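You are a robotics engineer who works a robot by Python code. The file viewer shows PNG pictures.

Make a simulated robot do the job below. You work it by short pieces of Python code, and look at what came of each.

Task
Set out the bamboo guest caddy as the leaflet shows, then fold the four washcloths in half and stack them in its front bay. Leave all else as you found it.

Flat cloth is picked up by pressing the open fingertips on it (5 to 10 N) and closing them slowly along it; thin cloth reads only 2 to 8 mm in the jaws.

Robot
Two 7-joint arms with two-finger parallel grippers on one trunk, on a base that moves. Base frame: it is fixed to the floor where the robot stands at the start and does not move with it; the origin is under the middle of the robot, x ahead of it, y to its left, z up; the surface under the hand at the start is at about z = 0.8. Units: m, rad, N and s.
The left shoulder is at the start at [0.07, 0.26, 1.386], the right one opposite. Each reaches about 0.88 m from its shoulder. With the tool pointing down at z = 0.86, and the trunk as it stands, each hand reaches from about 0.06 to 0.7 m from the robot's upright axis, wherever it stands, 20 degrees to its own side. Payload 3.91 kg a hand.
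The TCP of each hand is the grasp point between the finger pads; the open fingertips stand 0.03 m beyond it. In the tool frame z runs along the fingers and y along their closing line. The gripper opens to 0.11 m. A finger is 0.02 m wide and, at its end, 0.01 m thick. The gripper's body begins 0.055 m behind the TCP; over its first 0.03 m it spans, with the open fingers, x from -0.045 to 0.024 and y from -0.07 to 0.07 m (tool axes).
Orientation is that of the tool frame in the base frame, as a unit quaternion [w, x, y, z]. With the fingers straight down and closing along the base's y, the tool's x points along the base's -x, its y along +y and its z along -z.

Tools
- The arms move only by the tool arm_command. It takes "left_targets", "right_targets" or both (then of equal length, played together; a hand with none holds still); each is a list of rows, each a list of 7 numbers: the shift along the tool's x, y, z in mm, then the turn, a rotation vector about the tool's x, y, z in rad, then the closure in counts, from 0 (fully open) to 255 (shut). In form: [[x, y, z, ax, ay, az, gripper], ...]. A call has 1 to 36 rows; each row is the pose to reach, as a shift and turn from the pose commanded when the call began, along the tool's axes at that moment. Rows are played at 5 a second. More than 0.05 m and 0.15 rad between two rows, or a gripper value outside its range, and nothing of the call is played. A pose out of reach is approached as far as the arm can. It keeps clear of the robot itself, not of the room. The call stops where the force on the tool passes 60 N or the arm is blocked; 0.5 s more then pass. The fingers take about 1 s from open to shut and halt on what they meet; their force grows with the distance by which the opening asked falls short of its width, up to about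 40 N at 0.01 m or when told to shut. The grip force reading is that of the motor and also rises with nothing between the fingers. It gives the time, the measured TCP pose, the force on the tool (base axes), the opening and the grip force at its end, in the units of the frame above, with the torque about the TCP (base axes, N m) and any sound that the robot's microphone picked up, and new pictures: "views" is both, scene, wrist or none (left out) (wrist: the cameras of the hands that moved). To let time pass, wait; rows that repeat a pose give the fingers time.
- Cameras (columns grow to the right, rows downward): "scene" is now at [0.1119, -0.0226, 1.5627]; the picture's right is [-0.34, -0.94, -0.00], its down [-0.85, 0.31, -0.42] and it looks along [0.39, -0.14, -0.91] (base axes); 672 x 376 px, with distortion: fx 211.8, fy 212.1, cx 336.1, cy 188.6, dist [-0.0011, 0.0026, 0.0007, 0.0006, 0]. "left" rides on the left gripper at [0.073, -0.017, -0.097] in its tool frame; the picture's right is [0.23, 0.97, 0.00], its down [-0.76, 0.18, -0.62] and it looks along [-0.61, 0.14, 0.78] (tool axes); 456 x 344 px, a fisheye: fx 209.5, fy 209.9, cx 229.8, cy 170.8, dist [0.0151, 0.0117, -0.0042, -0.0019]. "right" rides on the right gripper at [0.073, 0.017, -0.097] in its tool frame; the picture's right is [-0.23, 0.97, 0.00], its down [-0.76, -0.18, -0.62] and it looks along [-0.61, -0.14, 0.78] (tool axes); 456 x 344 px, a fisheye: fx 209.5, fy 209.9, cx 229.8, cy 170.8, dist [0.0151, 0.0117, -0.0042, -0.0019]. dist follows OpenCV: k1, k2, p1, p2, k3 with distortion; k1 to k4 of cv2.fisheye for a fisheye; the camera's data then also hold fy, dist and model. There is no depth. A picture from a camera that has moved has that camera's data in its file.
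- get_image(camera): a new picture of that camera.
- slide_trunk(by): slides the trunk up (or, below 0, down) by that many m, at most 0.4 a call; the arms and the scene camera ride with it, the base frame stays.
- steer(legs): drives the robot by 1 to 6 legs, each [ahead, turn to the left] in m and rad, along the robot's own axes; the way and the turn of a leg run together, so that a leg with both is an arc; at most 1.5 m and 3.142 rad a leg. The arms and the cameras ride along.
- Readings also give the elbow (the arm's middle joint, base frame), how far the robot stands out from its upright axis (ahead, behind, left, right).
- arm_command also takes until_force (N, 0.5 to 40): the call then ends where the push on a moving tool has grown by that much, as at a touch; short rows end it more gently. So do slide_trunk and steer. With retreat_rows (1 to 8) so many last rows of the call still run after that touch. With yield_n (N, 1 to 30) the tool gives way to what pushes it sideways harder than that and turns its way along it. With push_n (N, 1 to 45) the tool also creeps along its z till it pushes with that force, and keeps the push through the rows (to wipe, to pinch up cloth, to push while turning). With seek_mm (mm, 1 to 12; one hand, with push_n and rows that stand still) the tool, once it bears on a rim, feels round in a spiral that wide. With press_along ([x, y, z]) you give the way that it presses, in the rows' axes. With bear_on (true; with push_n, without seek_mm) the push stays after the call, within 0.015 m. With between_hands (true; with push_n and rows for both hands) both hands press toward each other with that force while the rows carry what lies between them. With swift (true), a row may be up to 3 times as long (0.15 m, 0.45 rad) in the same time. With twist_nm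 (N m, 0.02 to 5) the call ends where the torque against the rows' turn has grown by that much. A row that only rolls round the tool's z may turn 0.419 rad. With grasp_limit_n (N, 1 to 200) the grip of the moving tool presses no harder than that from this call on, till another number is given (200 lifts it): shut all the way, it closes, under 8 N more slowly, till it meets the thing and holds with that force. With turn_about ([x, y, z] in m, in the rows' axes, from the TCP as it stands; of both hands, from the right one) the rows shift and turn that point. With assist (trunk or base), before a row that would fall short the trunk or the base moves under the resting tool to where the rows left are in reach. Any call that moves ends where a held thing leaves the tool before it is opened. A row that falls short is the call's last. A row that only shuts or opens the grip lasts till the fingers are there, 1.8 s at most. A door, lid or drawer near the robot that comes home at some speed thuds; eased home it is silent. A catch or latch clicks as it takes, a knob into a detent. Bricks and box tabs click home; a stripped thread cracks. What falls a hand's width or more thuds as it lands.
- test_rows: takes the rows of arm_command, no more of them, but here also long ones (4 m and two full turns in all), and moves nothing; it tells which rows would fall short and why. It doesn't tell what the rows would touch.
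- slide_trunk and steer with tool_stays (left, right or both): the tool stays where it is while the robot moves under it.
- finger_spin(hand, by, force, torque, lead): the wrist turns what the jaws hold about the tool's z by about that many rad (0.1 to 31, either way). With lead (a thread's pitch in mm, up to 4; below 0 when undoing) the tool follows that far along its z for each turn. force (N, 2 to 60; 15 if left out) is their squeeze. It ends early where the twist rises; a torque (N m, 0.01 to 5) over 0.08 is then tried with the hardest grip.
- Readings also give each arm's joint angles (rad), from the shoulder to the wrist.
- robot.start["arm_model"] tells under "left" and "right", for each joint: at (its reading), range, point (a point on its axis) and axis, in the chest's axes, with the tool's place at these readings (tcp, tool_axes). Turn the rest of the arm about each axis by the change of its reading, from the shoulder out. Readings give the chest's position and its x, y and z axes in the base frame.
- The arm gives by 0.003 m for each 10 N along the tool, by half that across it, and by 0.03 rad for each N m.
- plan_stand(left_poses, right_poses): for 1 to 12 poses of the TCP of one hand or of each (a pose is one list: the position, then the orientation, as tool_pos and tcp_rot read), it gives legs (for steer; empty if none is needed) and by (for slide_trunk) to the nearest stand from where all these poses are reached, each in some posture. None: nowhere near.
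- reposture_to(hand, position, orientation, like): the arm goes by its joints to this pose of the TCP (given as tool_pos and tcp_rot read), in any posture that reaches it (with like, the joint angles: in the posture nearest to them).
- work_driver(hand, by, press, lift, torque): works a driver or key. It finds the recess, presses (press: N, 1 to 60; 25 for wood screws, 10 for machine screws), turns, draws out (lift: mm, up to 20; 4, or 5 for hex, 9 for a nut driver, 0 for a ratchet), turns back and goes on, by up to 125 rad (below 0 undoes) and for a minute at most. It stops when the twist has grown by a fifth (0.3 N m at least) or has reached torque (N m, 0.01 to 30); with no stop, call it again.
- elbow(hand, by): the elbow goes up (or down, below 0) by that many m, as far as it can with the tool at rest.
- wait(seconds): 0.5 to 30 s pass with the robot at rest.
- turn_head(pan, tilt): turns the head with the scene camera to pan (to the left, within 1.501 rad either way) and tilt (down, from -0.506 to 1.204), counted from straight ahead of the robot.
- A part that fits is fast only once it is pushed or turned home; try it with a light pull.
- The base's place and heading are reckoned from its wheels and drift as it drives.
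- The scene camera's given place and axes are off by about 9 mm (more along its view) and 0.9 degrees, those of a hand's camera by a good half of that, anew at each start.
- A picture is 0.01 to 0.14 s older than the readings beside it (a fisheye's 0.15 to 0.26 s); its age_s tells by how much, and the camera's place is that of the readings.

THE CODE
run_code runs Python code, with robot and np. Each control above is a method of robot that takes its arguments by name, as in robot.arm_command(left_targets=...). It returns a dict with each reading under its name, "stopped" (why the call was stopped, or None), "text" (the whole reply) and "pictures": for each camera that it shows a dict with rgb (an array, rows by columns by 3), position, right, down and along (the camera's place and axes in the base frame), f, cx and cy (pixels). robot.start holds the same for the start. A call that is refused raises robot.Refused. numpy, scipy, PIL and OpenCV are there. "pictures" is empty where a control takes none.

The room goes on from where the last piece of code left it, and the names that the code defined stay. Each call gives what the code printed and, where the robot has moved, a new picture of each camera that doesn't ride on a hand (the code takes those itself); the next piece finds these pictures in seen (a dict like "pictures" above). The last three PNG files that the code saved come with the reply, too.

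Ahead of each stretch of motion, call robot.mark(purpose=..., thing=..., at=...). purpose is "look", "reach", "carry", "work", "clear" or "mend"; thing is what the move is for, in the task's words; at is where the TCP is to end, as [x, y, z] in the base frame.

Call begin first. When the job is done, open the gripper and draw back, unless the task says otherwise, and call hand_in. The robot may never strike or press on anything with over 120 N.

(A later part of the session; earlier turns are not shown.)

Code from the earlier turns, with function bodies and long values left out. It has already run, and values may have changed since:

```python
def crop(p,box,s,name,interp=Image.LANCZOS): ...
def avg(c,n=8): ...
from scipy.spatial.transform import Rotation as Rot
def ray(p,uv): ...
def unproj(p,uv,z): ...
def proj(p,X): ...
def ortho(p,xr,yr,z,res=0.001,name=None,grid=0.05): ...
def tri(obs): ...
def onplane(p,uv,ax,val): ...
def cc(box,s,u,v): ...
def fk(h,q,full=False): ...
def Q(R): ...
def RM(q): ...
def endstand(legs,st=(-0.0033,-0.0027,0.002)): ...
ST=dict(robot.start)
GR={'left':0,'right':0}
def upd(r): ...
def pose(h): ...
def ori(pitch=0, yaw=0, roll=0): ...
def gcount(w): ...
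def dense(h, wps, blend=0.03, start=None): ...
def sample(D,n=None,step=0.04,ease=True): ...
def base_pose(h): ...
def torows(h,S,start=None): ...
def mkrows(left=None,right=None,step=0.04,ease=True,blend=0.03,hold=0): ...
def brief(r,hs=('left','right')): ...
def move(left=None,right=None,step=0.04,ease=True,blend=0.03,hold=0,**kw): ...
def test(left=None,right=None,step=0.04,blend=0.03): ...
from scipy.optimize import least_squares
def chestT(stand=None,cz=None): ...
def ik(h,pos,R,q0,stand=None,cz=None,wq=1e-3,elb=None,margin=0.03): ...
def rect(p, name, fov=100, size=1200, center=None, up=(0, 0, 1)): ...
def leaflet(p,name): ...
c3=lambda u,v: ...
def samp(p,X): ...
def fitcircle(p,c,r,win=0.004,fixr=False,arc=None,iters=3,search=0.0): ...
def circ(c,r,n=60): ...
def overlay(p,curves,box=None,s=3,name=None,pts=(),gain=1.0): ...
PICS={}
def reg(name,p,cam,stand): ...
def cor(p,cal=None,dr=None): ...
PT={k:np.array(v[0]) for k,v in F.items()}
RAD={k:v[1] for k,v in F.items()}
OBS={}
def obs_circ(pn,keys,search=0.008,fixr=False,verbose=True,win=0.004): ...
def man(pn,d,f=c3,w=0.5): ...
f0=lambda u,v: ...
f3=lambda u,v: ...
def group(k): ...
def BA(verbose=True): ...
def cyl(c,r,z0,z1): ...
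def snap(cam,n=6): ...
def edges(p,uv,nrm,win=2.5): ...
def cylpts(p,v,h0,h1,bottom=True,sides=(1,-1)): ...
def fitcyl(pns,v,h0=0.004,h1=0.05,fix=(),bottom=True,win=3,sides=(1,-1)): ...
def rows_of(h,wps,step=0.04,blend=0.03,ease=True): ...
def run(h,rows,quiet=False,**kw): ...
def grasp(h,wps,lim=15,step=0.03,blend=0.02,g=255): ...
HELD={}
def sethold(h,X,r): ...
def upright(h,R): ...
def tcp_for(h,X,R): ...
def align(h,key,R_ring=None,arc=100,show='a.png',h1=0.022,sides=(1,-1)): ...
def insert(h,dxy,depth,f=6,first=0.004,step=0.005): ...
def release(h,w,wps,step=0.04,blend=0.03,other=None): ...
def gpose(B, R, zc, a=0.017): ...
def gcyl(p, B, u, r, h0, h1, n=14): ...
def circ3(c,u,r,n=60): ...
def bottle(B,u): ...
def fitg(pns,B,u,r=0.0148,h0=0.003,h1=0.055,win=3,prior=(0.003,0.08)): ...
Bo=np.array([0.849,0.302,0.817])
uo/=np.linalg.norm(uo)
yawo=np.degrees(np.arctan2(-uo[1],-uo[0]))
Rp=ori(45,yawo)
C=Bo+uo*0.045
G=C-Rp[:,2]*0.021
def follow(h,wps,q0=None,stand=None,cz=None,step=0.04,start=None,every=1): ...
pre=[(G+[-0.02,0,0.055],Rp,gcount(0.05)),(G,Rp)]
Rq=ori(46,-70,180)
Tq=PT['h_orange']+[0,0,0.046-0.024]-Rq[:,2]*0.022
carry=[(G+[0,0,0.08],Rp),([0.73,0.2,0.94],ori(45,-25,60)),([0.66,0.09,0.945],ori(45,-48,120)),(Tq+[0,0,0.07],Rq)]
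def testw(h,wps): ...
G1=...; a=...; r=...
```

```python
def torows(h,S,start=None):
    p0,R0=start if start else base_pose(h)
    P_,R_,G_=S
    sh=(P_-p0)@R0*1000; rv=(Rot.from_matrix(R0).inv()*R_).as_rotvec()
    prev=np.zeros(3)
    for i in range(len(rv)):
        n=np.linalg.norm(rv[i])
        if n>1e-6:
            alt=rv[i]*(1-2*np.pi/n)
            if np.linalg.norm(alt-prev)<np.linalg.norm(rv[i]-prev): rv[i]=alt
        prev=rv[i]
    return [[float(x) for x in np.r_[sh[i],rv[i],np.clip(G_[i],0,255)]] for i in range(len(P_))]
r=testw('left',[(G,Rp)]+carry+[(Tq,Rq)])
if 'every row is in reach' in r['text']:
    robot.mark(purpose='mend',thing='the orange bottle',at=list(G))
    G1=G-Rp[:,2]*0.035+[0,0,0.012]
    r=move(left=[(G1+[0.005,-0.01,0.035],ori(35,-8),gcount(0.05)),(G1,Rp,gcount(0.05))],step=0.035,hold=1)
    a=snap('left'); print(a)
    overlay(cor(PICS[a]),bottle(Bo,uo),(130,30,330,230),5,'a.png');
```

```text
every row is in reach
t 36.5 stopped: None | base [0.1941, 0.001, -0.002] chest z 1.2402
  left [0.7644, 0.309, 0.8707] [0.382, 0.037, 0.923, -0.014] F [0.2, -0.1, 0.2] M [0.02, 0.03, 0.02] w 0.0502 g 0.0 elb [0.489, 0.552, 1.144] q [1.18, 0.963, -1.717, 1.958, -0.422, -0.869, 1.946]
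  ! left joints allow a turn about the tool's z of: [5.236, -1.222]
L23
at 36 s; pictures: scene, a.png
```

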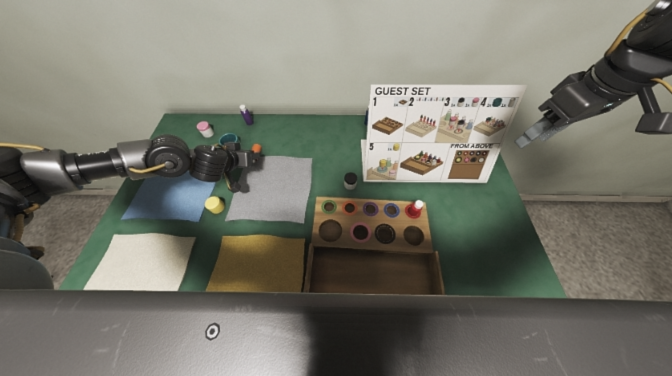

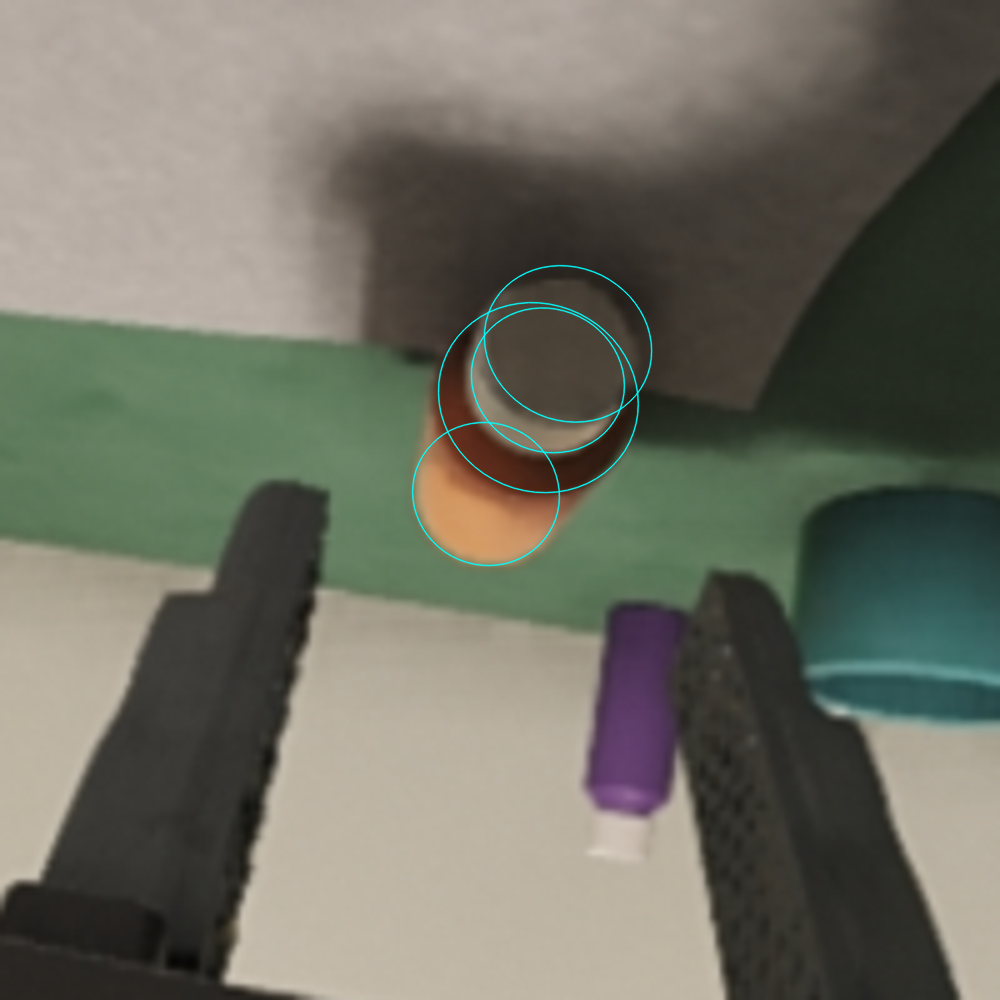

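```python
uo=np.array([-0.995,0.072,0.07]);uo/=np.linalg.norm(uo)
C=Bo+uo*0.045; G=C-Rp[:,2]*0.0215
robot.mark(purpose='mend',thing='the orange bottle',at=list(G))
r=grasp('left',[(G,Rp,gcount(0.044))],lim=30,step=0.02)
a=snap('left'); print(a)
overlay(cor(PICS[a]),bottle(Bo,uo),(130,60,330,260),5,'a.png',gain=1.4);
```

```text
t 38.6 stopped: None | base [0.1941, 0.001, -0.002] chest z 1.2393
  left [0.7895, 0.3064, 0.8353] [0.382, 0.036, 0.923, -0.016] F [-0.1, -0.1, 0.3] M [0.02, 0.03, 0.02] w 0.0286 g 21.8 elb [0.503, 0.535, 1.126] q [1.145, 0.894, -1.758, 1.806, -0.297, -0.799, 1.866]
  ! left joints allow a turn about the tool's z of: [5.236, -2.967]
L24
at 39 s; pictures: scene, a.png
```

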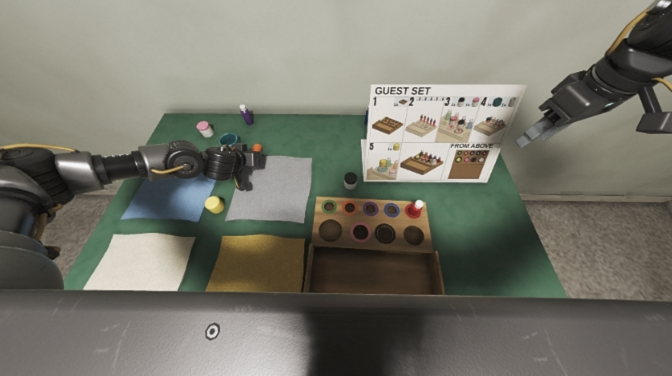

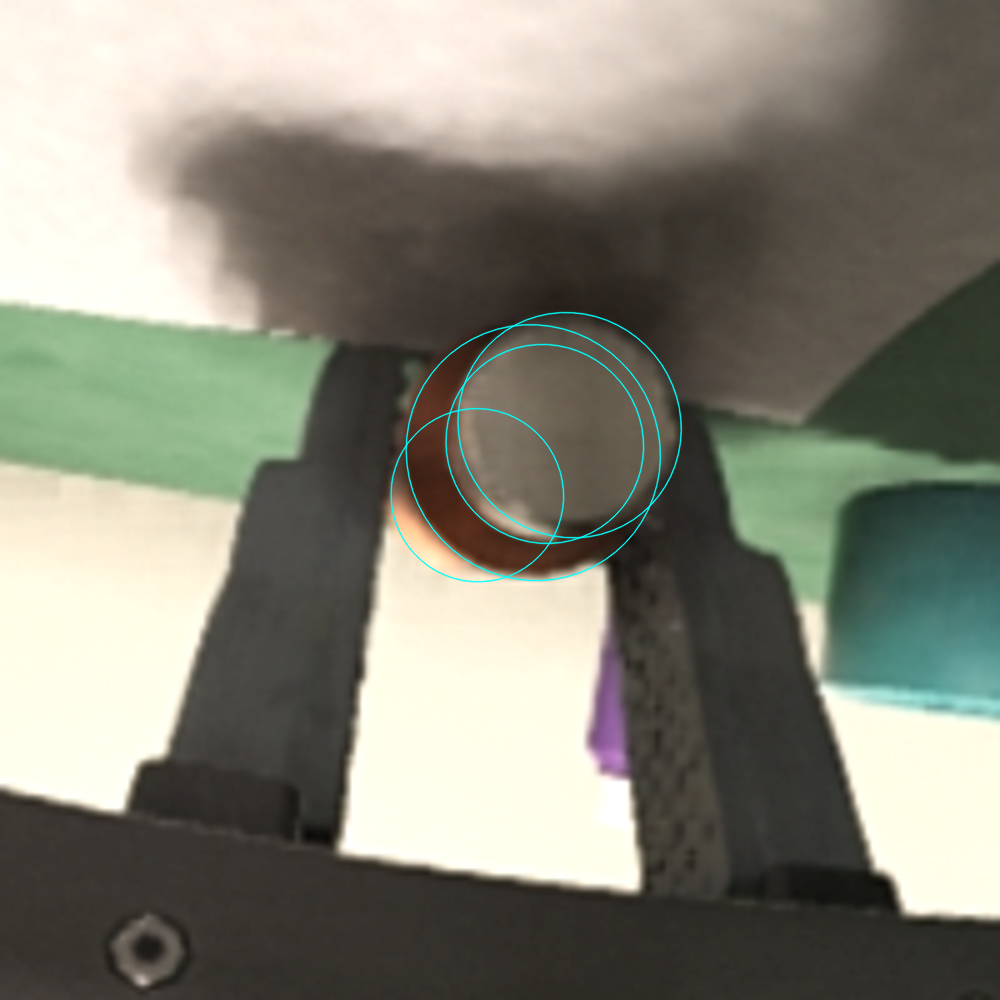

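```python
p0,R0_=pose('left'); HELD['left']=dict(off=R0_.T@(Bo-p0),up=R0_.T@uo,r=0.015); print(HELD['left'])
Rq=upright('left',ori(42,-60,180)); T=tcp_for('left',PT['h_orange']+[0,0,0.009],Rq); print(T,Rq[:,2])
wp=[(p0+[0,0,0.075],ori(43,-8,12)),([0.735,0.2,0.94],ori(42,-25,70)),([0.66,0.09,0.945],ori(42,-43,125)),(T+[0,0,0.03],Rq),(T,Rq)]
rows=rows_of('left',wp,step=0.04); print(len(rows))
if len(rows)<=36:
    print(robot.test_rows(left_targets=rows)['text'])
    robot.mark(purpose='carry',thing='the orange bottle',at=list(T-[0,0,0.03]))
    r=run('left',rows)
    a=snap('left'); print(a); tp,R=pose('left'); B=tp+R@HELD['left']['off']; u=R@HELD['left']['up']
    overlay(cor(PICS[a]),bottle(B,u)+[circ(PT['h_orange'],0.0235),circ(PT['h_orange'],0.0156)],(150,80,310,240),6,'a.png'); crop(PICS[a],(0,0,456,344),3,'b.png')
```

```text
{'off': array([-0.02927573,  0.00033512,  0.05511188]), 'up': array([ 0.65625693, -0.00669879, -0.75450777]), 'r': 0.015}
[ 0.58478559 -0.02679404  0.90337709] [ 0.33248064 -0.56584062 -0.75450713]
32
every row is in reach
t 45.5 stopped: None | base [0.1941, 0.001, -0.002] chest z 1.2405
  left [0.5837, -0.0264, 0.9034] [0.172, 0.81, -0.471, 0.305] F [0.4, -0.5, -0.4] M [0.06, 0.05, 0.0] w 0.0286 g 27.3 elb [0.631, 0.333, 1.164] q [1.393, 0.274, -1.936, 2.22, -0.66, -0.86, -1.107]
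  ! left joints allow a turn about the tool's z of: [1.92, -4.189]
L25
at 46 s; pictures: scene, a.png, b.png
```

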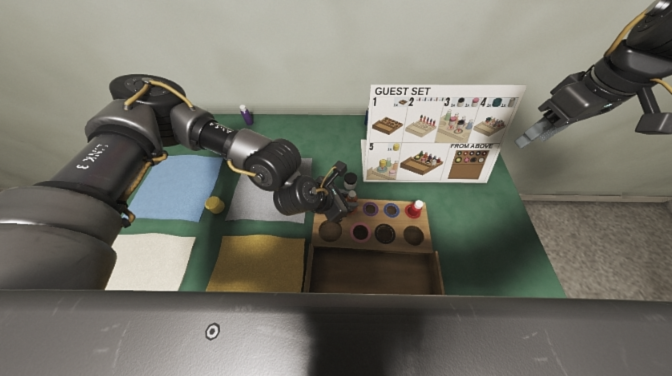

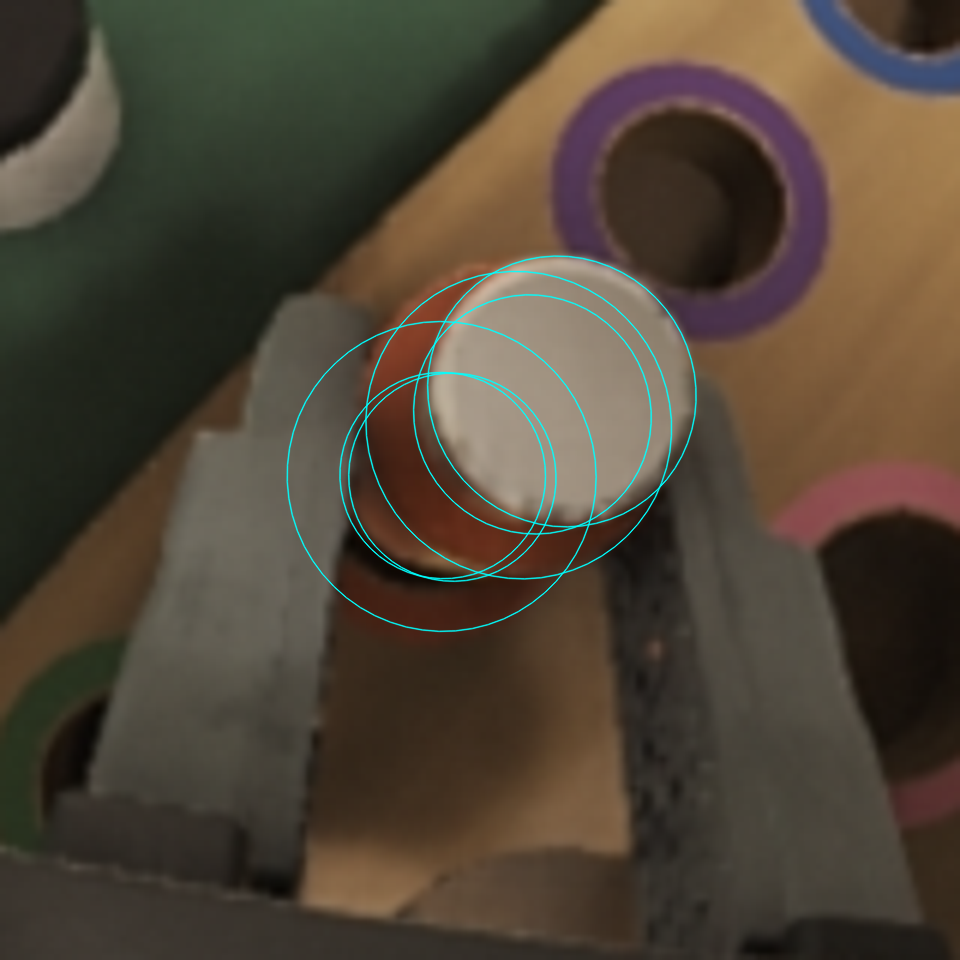

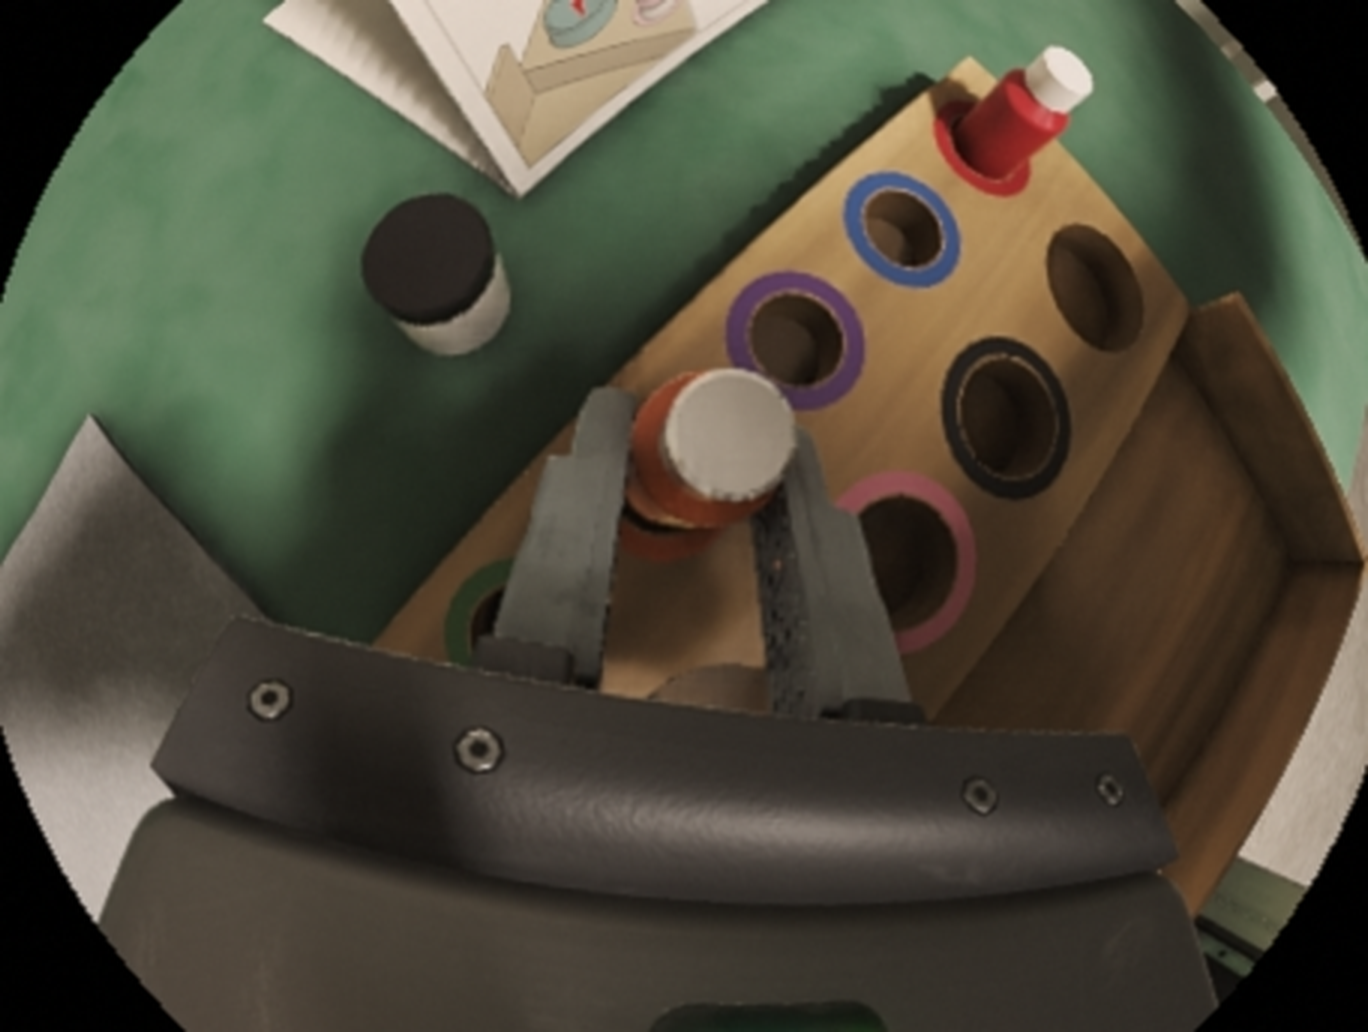

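```python
RAD['h_white']=0.0288; RAD['h_teal']=0.0338; RAD['h_black']=0.0298
obs_circ('L25',['h_purple','h_blue','h_black','h_white'],search=0.003)
obs_circ('R17',['h_purple','h_black','h_white','h_pink','h_teal'],search=0.003)
man('L25',{'black':(428,255),'lf_BL':(519,198),'lf_back':(263,21),'cad_BR':(970,56),'grey_FR':(91,414)},w=0.7)
man('R17',{'cad_BR':(508,374),'lf_BR':(35,308)},w=0.7)
OBS[('R17','h_red')]=(proj(cor(PICS['R17']),fitcircle(cor(PICS['R17']),PT['h_red'],0.0235,arc=(-235,-35),fixr=True,win=0.003)[0]),0.7)
BA(False)
p=cor(PICS['L25']); tp,R=pose('left'); B=tp+R@HELD['left']['off']; u=R@HELD['left']['up']
print(B,u,PT['h_orange'])
im=overlay(p,[circ(B,0.015),circ(PT['h_orange'],0.0235),circ(PT['h_orange'],0.0156),circ3(B+u*0.06,u,0.015),circ3(B+u*0.081,u,0.0105)],(195,115,275,195),12,'a.png',gain=2.2)
im=overlay(p,[],(195,115,275,195),12,'b.png',gain=2.2)
```

```text
L25 h_purple [1. 3. 0.] 23.7 0.08
L25 h_blue [1.2 3.6 0. ] 23.6 0.05
L25 h_black [1.8 3.4 0. ] 29.8 0.06
L25 h_white [2.1 4.7 0. ] 28.6 0.08
R17 h_purple [0.6 0.5 0. ] 23.8 0.06
R17 h_black [0.4 0.6 0. ] 30.1 0.04
R17 h_white [0.3 0.7 0. ] 29.0 0.08
R17 h_pink [0.6 0.5 0. ] 30.4 0.06
R17 h_teal [ 1.2 -0.6  0. ] 33.8 0.12
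scene [ 4.5 -4.3 -3.2] [-0.32 -0.72 -0.55]
left [ 0.5 -4.1  3.4] [-0.03 -0.37  0.03]
right [1.5 1.1 0.4] [0.21 0.15 0.22]
drift {0: [-4.1, -0.2, -2.6]} z [0.8063 0.8329]
L1 rms 0.63 [('orange', np.float64(1.7)), ('purple', np.float64(1.2)), ('blue', np.float64(1.3)), ('pink', np.float64(1.0))]
L0 rms 0.47 [('wht_FR', np.float64(1.0))]
[ 0.59085057 -0.03848436  0.84259426] [-0.00138713 -0.00153418  0.99999786] [ 0.59179786 -0.03763576  0.83289193]
at 46 s; pictures: a.png, b.png
```

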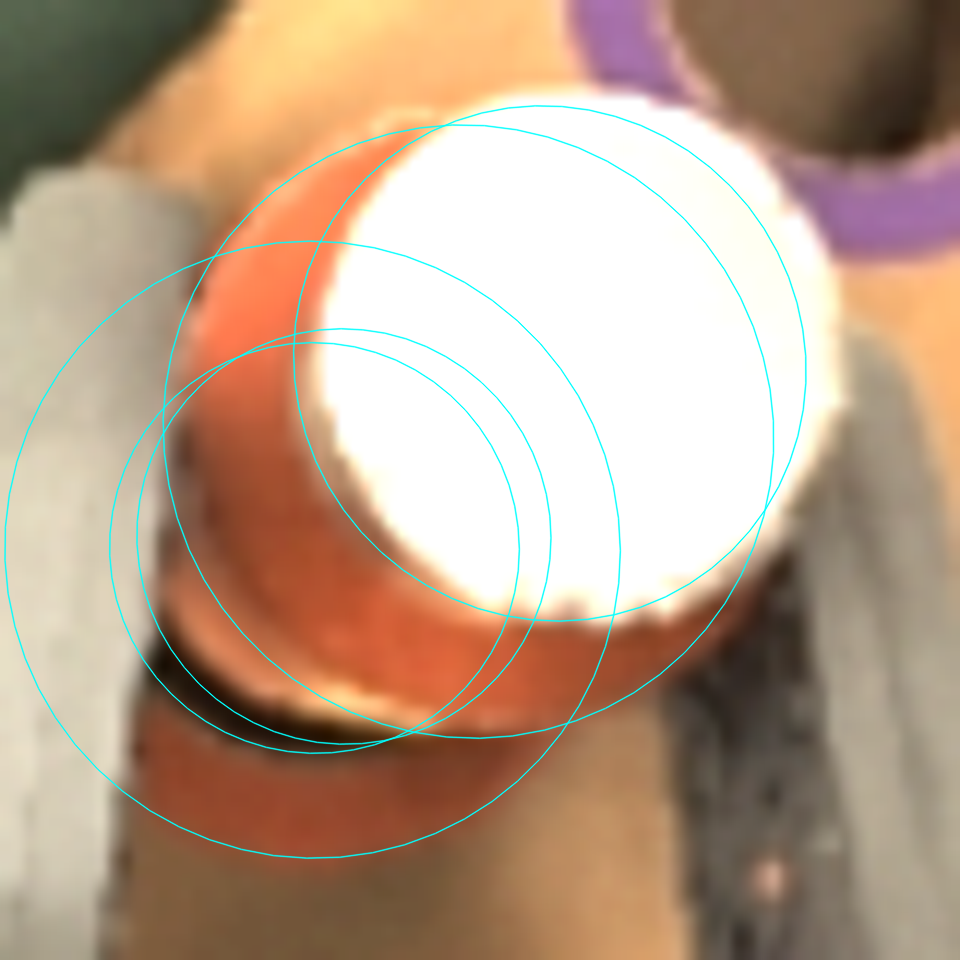

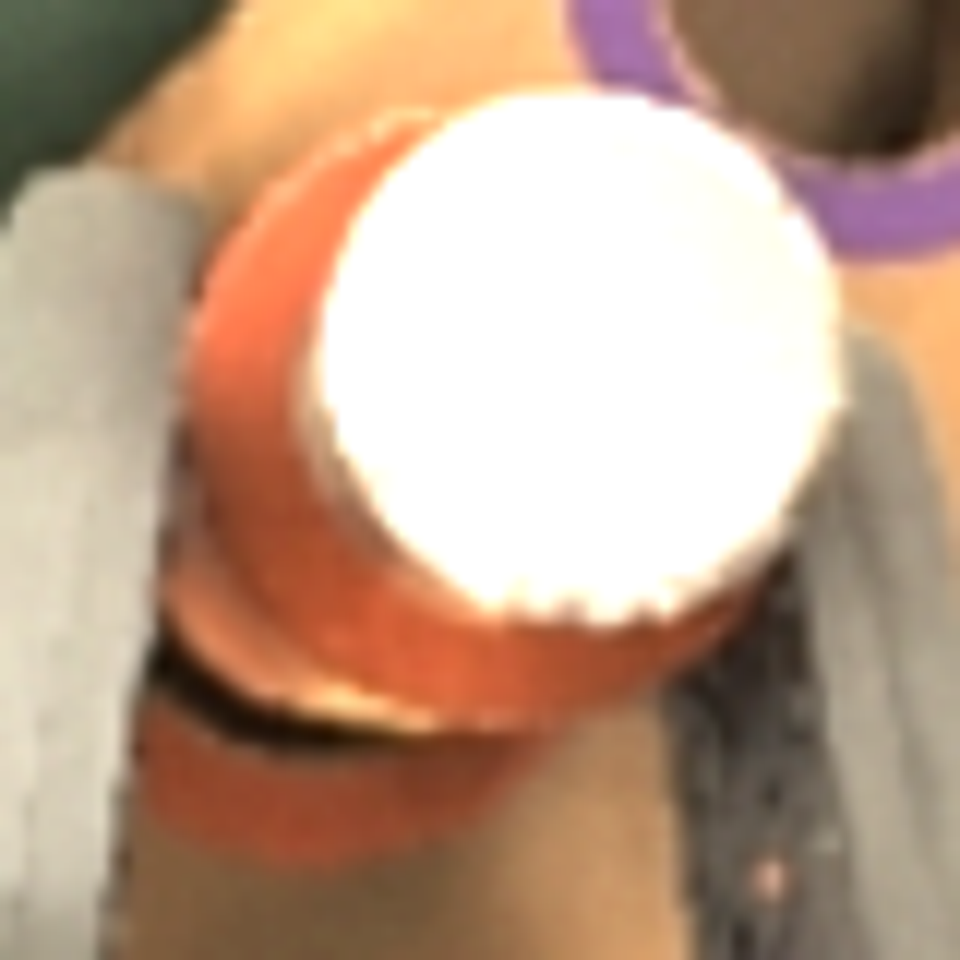

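```python
z12=lambda u,v:cc((195,115),12,u,v)
def cfit(P,r,c0,w=0.15):
    s=least_squares(lambda c:np.r_[np.linalg.norm(P[:,:2]-c,axis=1)-r,(c-c0[:2])*w],c0[:2]); return s.x
foot=unproj(p,np.array([z12(*x) for x in [(168,610),(213,665),(275,700),(340,720)]]),B[2])
cf=cfit(foot,0.015,B); 
cap,rc,e=fitcircle(p,B+u*0.081,0.0107,win=0.002); print('cap',cap,rc,'foot',cf,'model',B)
c,rr,e=fitcircle(p,PT['h_purple'],0.0235,fixr=True); print('purple ring',c-PT['h_purple'])
hole=unproj(p,np.array([z12(*x) for x in [(152,688),(220,738),(310,760),(395,748)]]),PT['h_orange'][2]); ch=cfit(hole,0.0156,PT['h_orange']); print('hole',ch,PT['h_orange'])
print('tcp',tp,'cmd',T)
```

```text
cap [ 0.58996289 -0.03982484  0.92359409] 0.01071328369473806 foot [ 0.59168745 -0.0401897 ] model [ 0.59085057 -0.03848436  0.84259426]
purple ring [ 9.19007099e-05 -3.74484613e-04  0.00000000e+00]
hole [ 0.59151186 -0.03699961] [ 0.59179786 -0.03763576  0.83289193]
tcp [ 0.5837 -0.0264  0.9034] cmd [ 0.58478559 -0.02679404  0.90337709]
at 46 s; pictures: none, as the robot has not moved
```

```python
r=insert('left',(0.0007,0.0028),0.038,f=5,first=0.002)
a=snap('left'); crop(PICS[a],(150,80,310,240),6,'a.png')
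```

```text
t 47.9 stopped: stopped in row 9 (left hand): the force on the tool changed by as much as was asked; the commanded pose now lies on the row's line, as far along as the tool got | base [0.1941, 0.001, -0.002] chest z 1.2404
  left [0.5846, -0.0233, 0.8683] [0.173, 0.81, -0.471, 0.305] F [0.2, -0.5, 1.0] M [0.04, 0.06, 0.0] w 0.0286 g 27.7 elb [0.616, 0.35, 1.123] q [1.276, 0.319, -1.941, 2.152, -0.532, -0.869, -1.321]
  ! left joints allow a turn about the tool's z of: [1.745, -4.538]
  ! stopped in row 9 (left hand): the force on the tool changed by as much as was asked; the commanded pose now lies on the row's line, as far along as the tool got
bottom now [ 0.5917 -0.0355  0.8075]
at 48 s; pictures: scene, a.png
```

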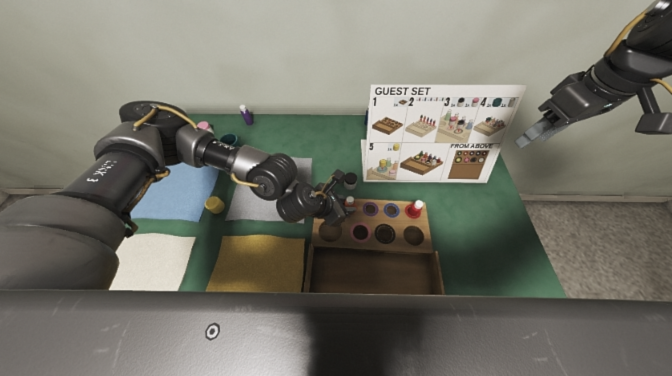

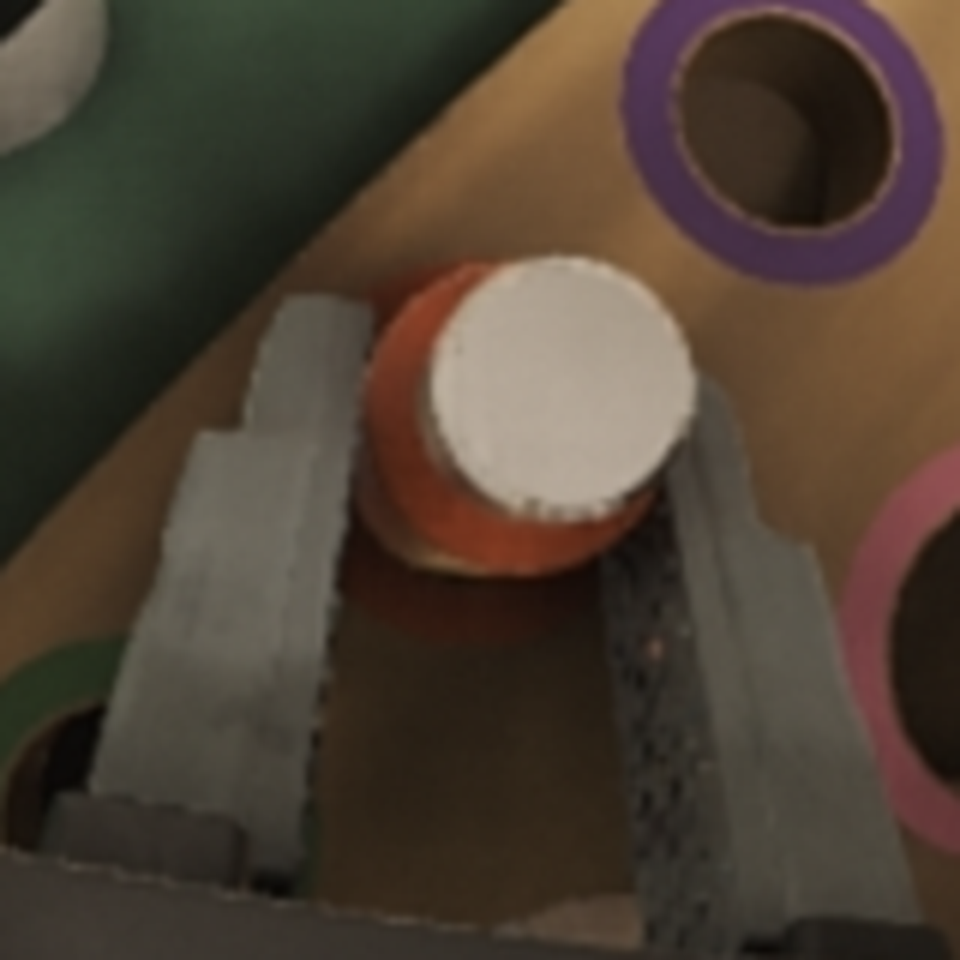

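```python
p0,R0_=pose('left')
vp=fitcyl(['L15','L2','L21','L23'],[*PT['purple'][:2],0.015,0.802],sides=(1,-1),h0=0.005,h1=0.05)
Rp=ori(28,8,180); G=gpose(vp,Rp,0.853,0.019); G1=G+[-0.03,-0.003,0.075]
wp=[(p0+[-0.012,0.02,0.075],None),([0.76,0.16,0.975],ori(34,-25,180),gcount(0.06)),(G1,Rp,gcount(0.06))]
testw('left',[(w[0],w[1] if w[1] is not None else R0_) for w in wp]+[(G,Rp)])
robot.mark(purpose='reach',thing='the purple bottle',at=list(G))
r=release('left',0.046,wp)
a=snap('left'); print(a)
p=cor(PICS[a]); cap,rc,e=fitcircle(p,[vp[0],vp[1],0.883],0.0107,win=0.003,search=0.003); print(cap,rc,e,PT['purple'])
overlay(p,bottle(np.array([vp[0],vp[1],0.802]),np.array([0,0,1.])),(130,10,330,210),5,'a.png',gain=1.5); crop(PICS[a],(0,0,456,344),3,'b.png')
```

```text
['L15', 'L2', 'L21', 'L23'] cyl [0.9848 0.3658 0.0146 0.8025] res 0.14
every row is in reach
t 52.5 stopped: None | base [0.1941, 0.001, -0.002] chest z 1.2385
  left [0.9451, 0.3618, 0.9453] [-0.015, 0.968, 0.067, 0.243] F [0.3, 0.0, 0.4] M [-0.01, 0.06, 0.0] w 0.0606 g 0.0 elb [0.609, 0.423, 1.247] q [1.634, 0.522, -2.007, 1.037, -0.867, -0.07, -0.85]
  ! left joints allow a turn about the tool's z of: [2.443, -6.283]
L27
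[0.9860914  0.36738524 0.883     ] 0.010810535557922068 0.00021657792063856654 [0.98466007 0.36571739 0.88285288]
at 52 s; pictures: scene, a.png, b.png
```

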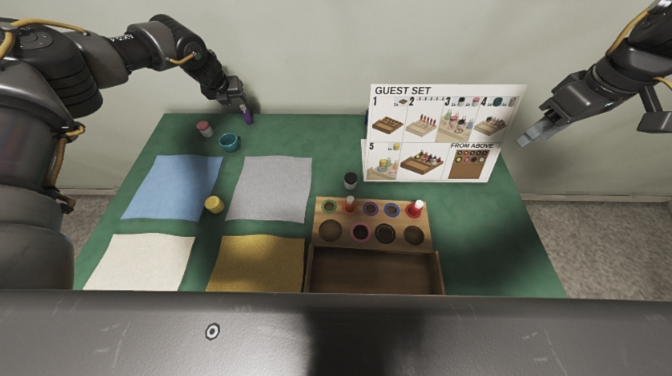

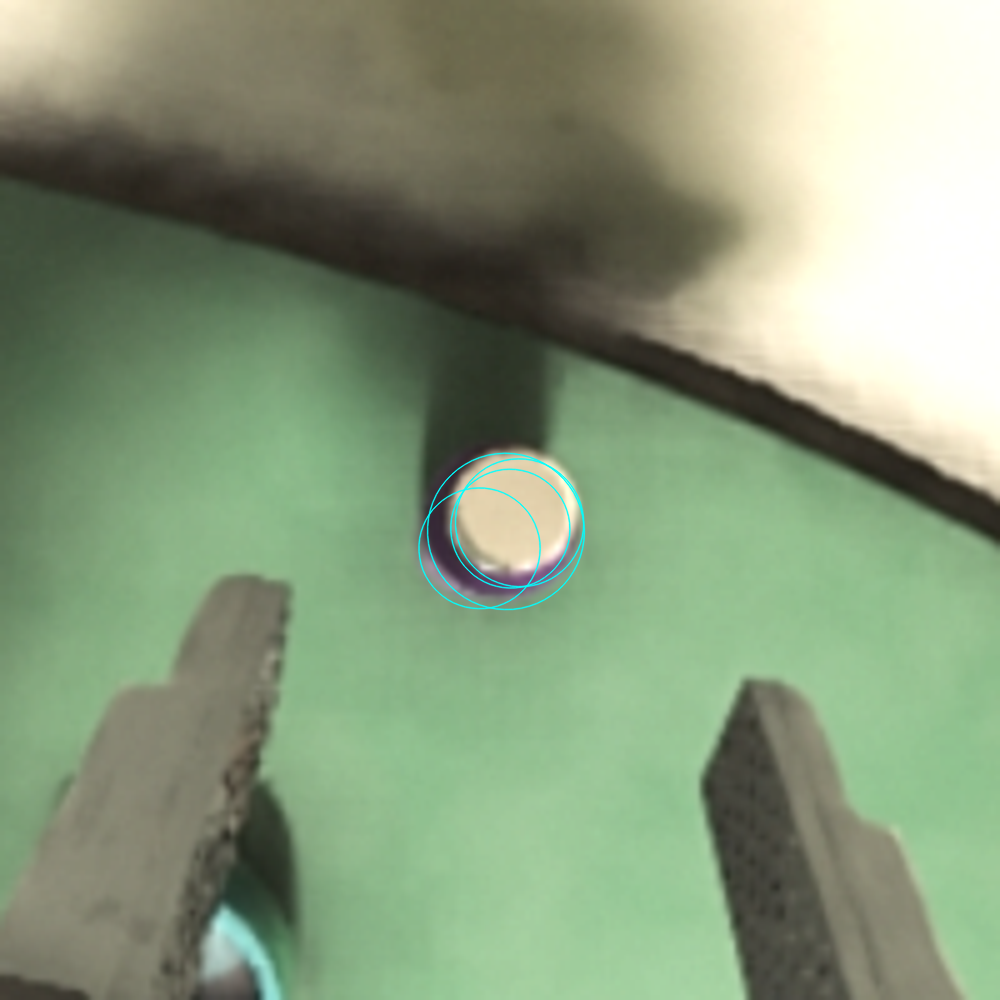

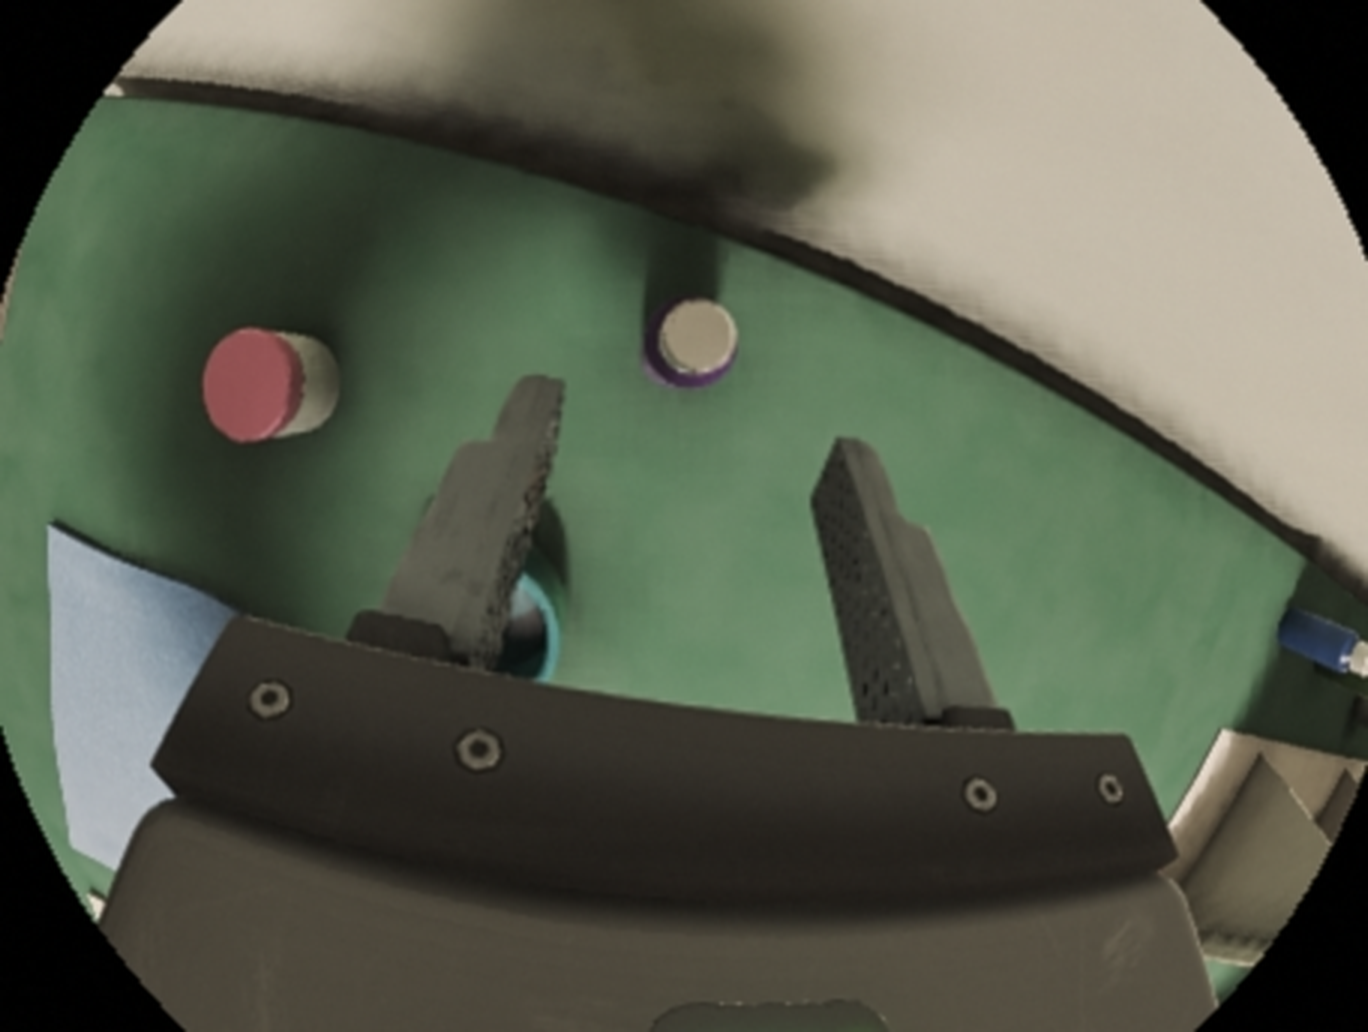

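```python
OBS[('L27','purple')]=(proj(p,cap),1.0)
c,rr,e=fitcircle(p,PT['pink'],0.021,search=0.006); print(c,rr,PT['pink']); man('L27',{'pink':(247,385),'blue_FL':(48,524),'lf_back':(1223,729)},w=0.7)
G=gpose([0.9857,0.3668],Rp,0.853,0.019)
r=grasp('left',[(G-Rp[:,2]*0.04,Rp,gcount(0.052)),(G,Rp,gcount(0.046))],lim=30)
def capfit(h,X,r=0.0107,show='a.png',search=0.002):
    a=snap(h); p=cor(PICS[a]); c,rc,e=fitcircle(p,X,r,win=0.002,search=search); print(a,'cap',c.round(4),round(rc,4),round(e*1000,2))
    u=proj(p,c).astype(int); w=70
    overlay(p,[circ(c,rc)],(u[0]-w,u[1]-w,u[0]+w,u[1]+w),6,show,gain=1.3); return a,c
a,c=capfit('left',[0.9857,0.3668,0.883])
```

```text
[0.92543035 0.52290848 0.84396007] 0.021464308630579437 [0.92671173 0.52091409 0.84396007]
t 55.3 stopped: None | base [0.1941, 0.001, -0.002] chest z 1.2384
  left [0.9774, 0.3658, 0.8693] [-0.02, 0.968, 0.07, 0.24] F [0.1, 0.2, 0.2] M [-0.03, 0.03, -0.01] w 0.0286 g 27.8 elb [0.629, 0.355, 1.179] q [1.447, 0.33, -2.061, 0.576, -0.738, 0.101, -0.97]
  ! left joints allow a turn about the tool's z of: [2.443, -6.283]
L28 cap [0.9879 0.3671 0.883 ] 0.0103 0.17
at 55 s; pictures: scene, a.png
```

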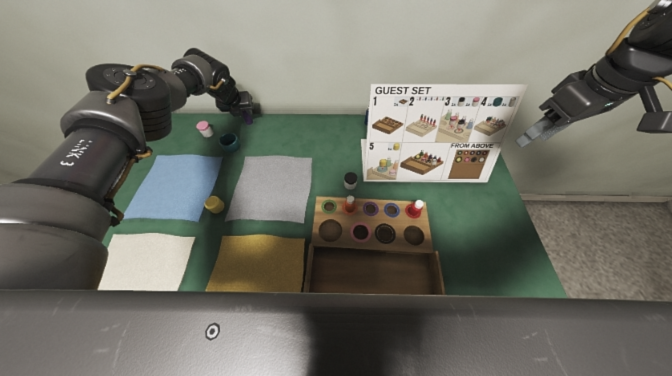

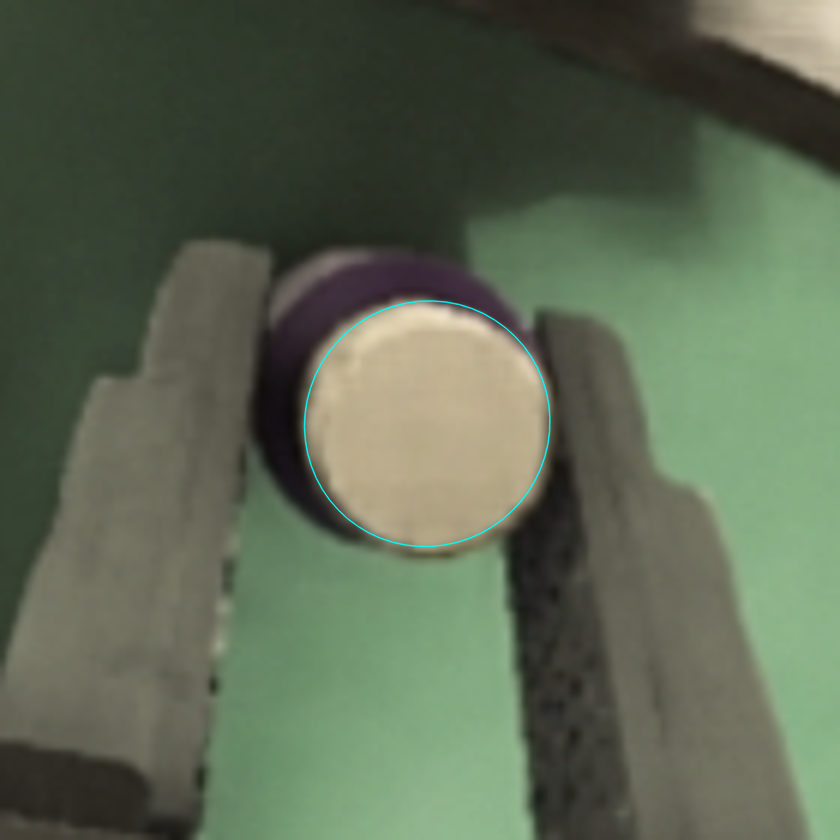

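```python
sethold('left',[0.9872,0.3671,0.802],0.015)
Rl=upright('left',ori(28,-70,180)); H=PT['h_purple'].copy()
T=tcp_for('left',H+[0,0,0.007],Rl); p0,_=pose('left')
wp=[(p0+[-0.01,0,0.08],None),([0.70,0.03,0.975],ori(28,-55,180)),(T+[0,0,0.065],Rl),(T,Rl)]
test(left=wp)
robot.mark(purpose='carry',thing='the purple bottle',at=list(T-[0,0,0.03]))
r=move(left=wp,blend=0.04,hold=1)
def align2(h,key,others,top=0.081,rt=0.0107,show='a.png',gain=1.5):
    a=snap(h); p=cor(PICS[a]); tp,R=pose(h); B=tp+R@HELD[h]['off']; u=R@HELD[h]['up']; ds=[]; cv=[]
    for k in others:
        c,rr,e=fitcircle(p,PT[k],RAD[k],win=0.003,search=0.002); ds.append(c-PT[k]); cv.append(circ(c,rr)); OBS[(a,k)]=(proj(p,c),1.0); print(k,((c-PT[k])*1000).round(1),round(rr*1000,1),round(e*1000,2))
    d=np.median(ds,0) if ds else np.zeros(3)
    c,rc,e=fitcircle(p,B+u*top,rt,win=0.002,search=0.002); cv.append(circ(c,rc))
    print(a,'top-pred',((c-B-u*top)*1000).round(1),round(rc*1000,1),'u',u.round(3),'foot model',B.round(4),'| hole-model',((PT[key]+d-B)[:2]*1000).round(1),'hole-top',((PT[key]+d-c)[:2]*1000).round(1))
    cv+= [circ(PT[key]+d,0.0235 if key=='h_orange' else RAD[key]),circ(B,HELD[h]['r'])]
    q=proj(p,B).astype(int); w=90
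    overlay(p,cv,(q[0]-w,q[1]-w,q[0]+w,q[1]+w),5.5,show,gain=gain); return a
if not r['stopped']: a=align2('left','h_purple',['h_blue','h_black','h_white'])
print(T-pose('left')[0])
```

```text
in tool [-22.7   0.5  64.1] [ 0.467 -0.005 -0.884]
20 rows: every row is in reach
t 59.9 stopped: None | base [0.1941, 0.001, -0.002] chest z 1.2402
  left [0.5842, -0.0912, 0.9079] [0.138, 0.794, -0.557, 0.2] F [0.1, -0.4, -0.3] M [0.06, 0.01, 0.01] w 0.0286 g 28.1 elb [0.644, 0.224, 1.228] q [1.569, -0.016, -1.944, 1.99, -0.836, -0.473, -0.937]
  ! left joints allow a turn about the tool's z of: [2.269, -4.014]
h_blue [-0.4  0.7  0. ] 23.9 0.05
h_black [-0.4  0.7  0. ] 30.2 0.05
h_white [-0.4  0.7  0. ] 29.1 0.06
L29 top-pred [ 0.3 -0.7  0. ] 10.3 u [-0.     0.005  1.   ] foot model [ 0.5875 -0.1009  0.8406] | hole-model [1.  0.1] hole-top [0.7 0.4]
[ 0.00139344 -0.00092045 -0.0006679 ]
at 60 s; pictures: scene, a.png
```

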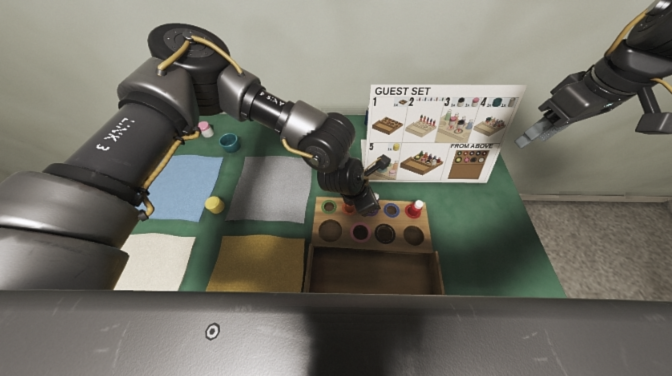

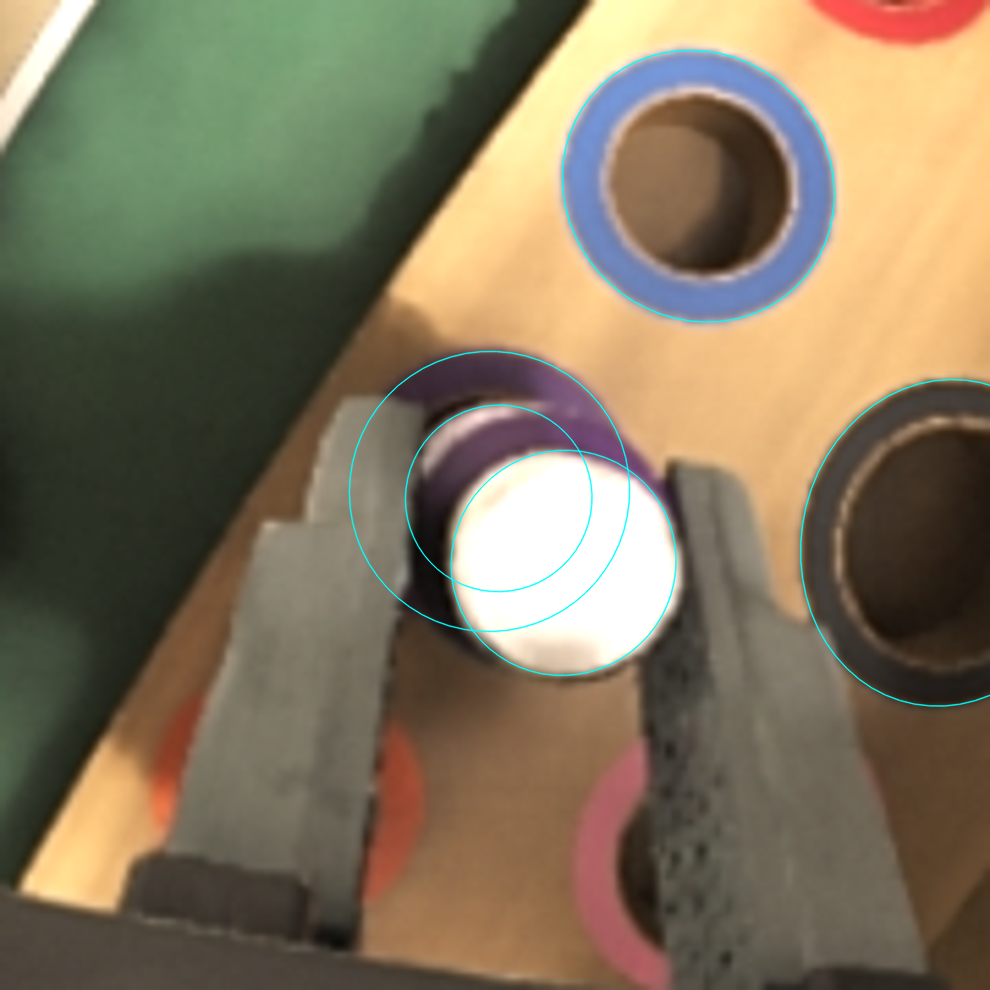

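```python
r=insert('left',(0.0008,0.0003),0.037,f=5,first=0.003)
a=snap('left'); crop(PICS[a],(130,60,330,260),5,'a.png')
```

```text
t 62.0 stopped: stopped in row 8 (left hand): the force on the tool changed by as much as was asked; the commanded pose now lies on the row's line, as far along as the tool got | base [0.1941, 0.001, -0.002] chest z 1.2401
  left [0.5845, -0.0907, 0.8783] [0.138, 0.793, -0.558, 0.2] F [0.2, -0.2, 0.3] M [0.0, 0.04, -0.01] w 0.0286 g 27.6 elb [0.643, 0.226, 1.201] q [1.499, -0.01, -1.977, 1.941, -0.792, -0.508, -1.016]
  ! left joints allow a turn about the tool's z of: [2.269, -4.189]
  ! stopped in row 8 (left hand): the force on the tool changed by as much as was asked; the commanded pose now lies on the row's line, as far along as the tool got
bottom now [ 0.5878 -0.1004  0.811 ]
at 62 s; pictures: scene, a.png
```

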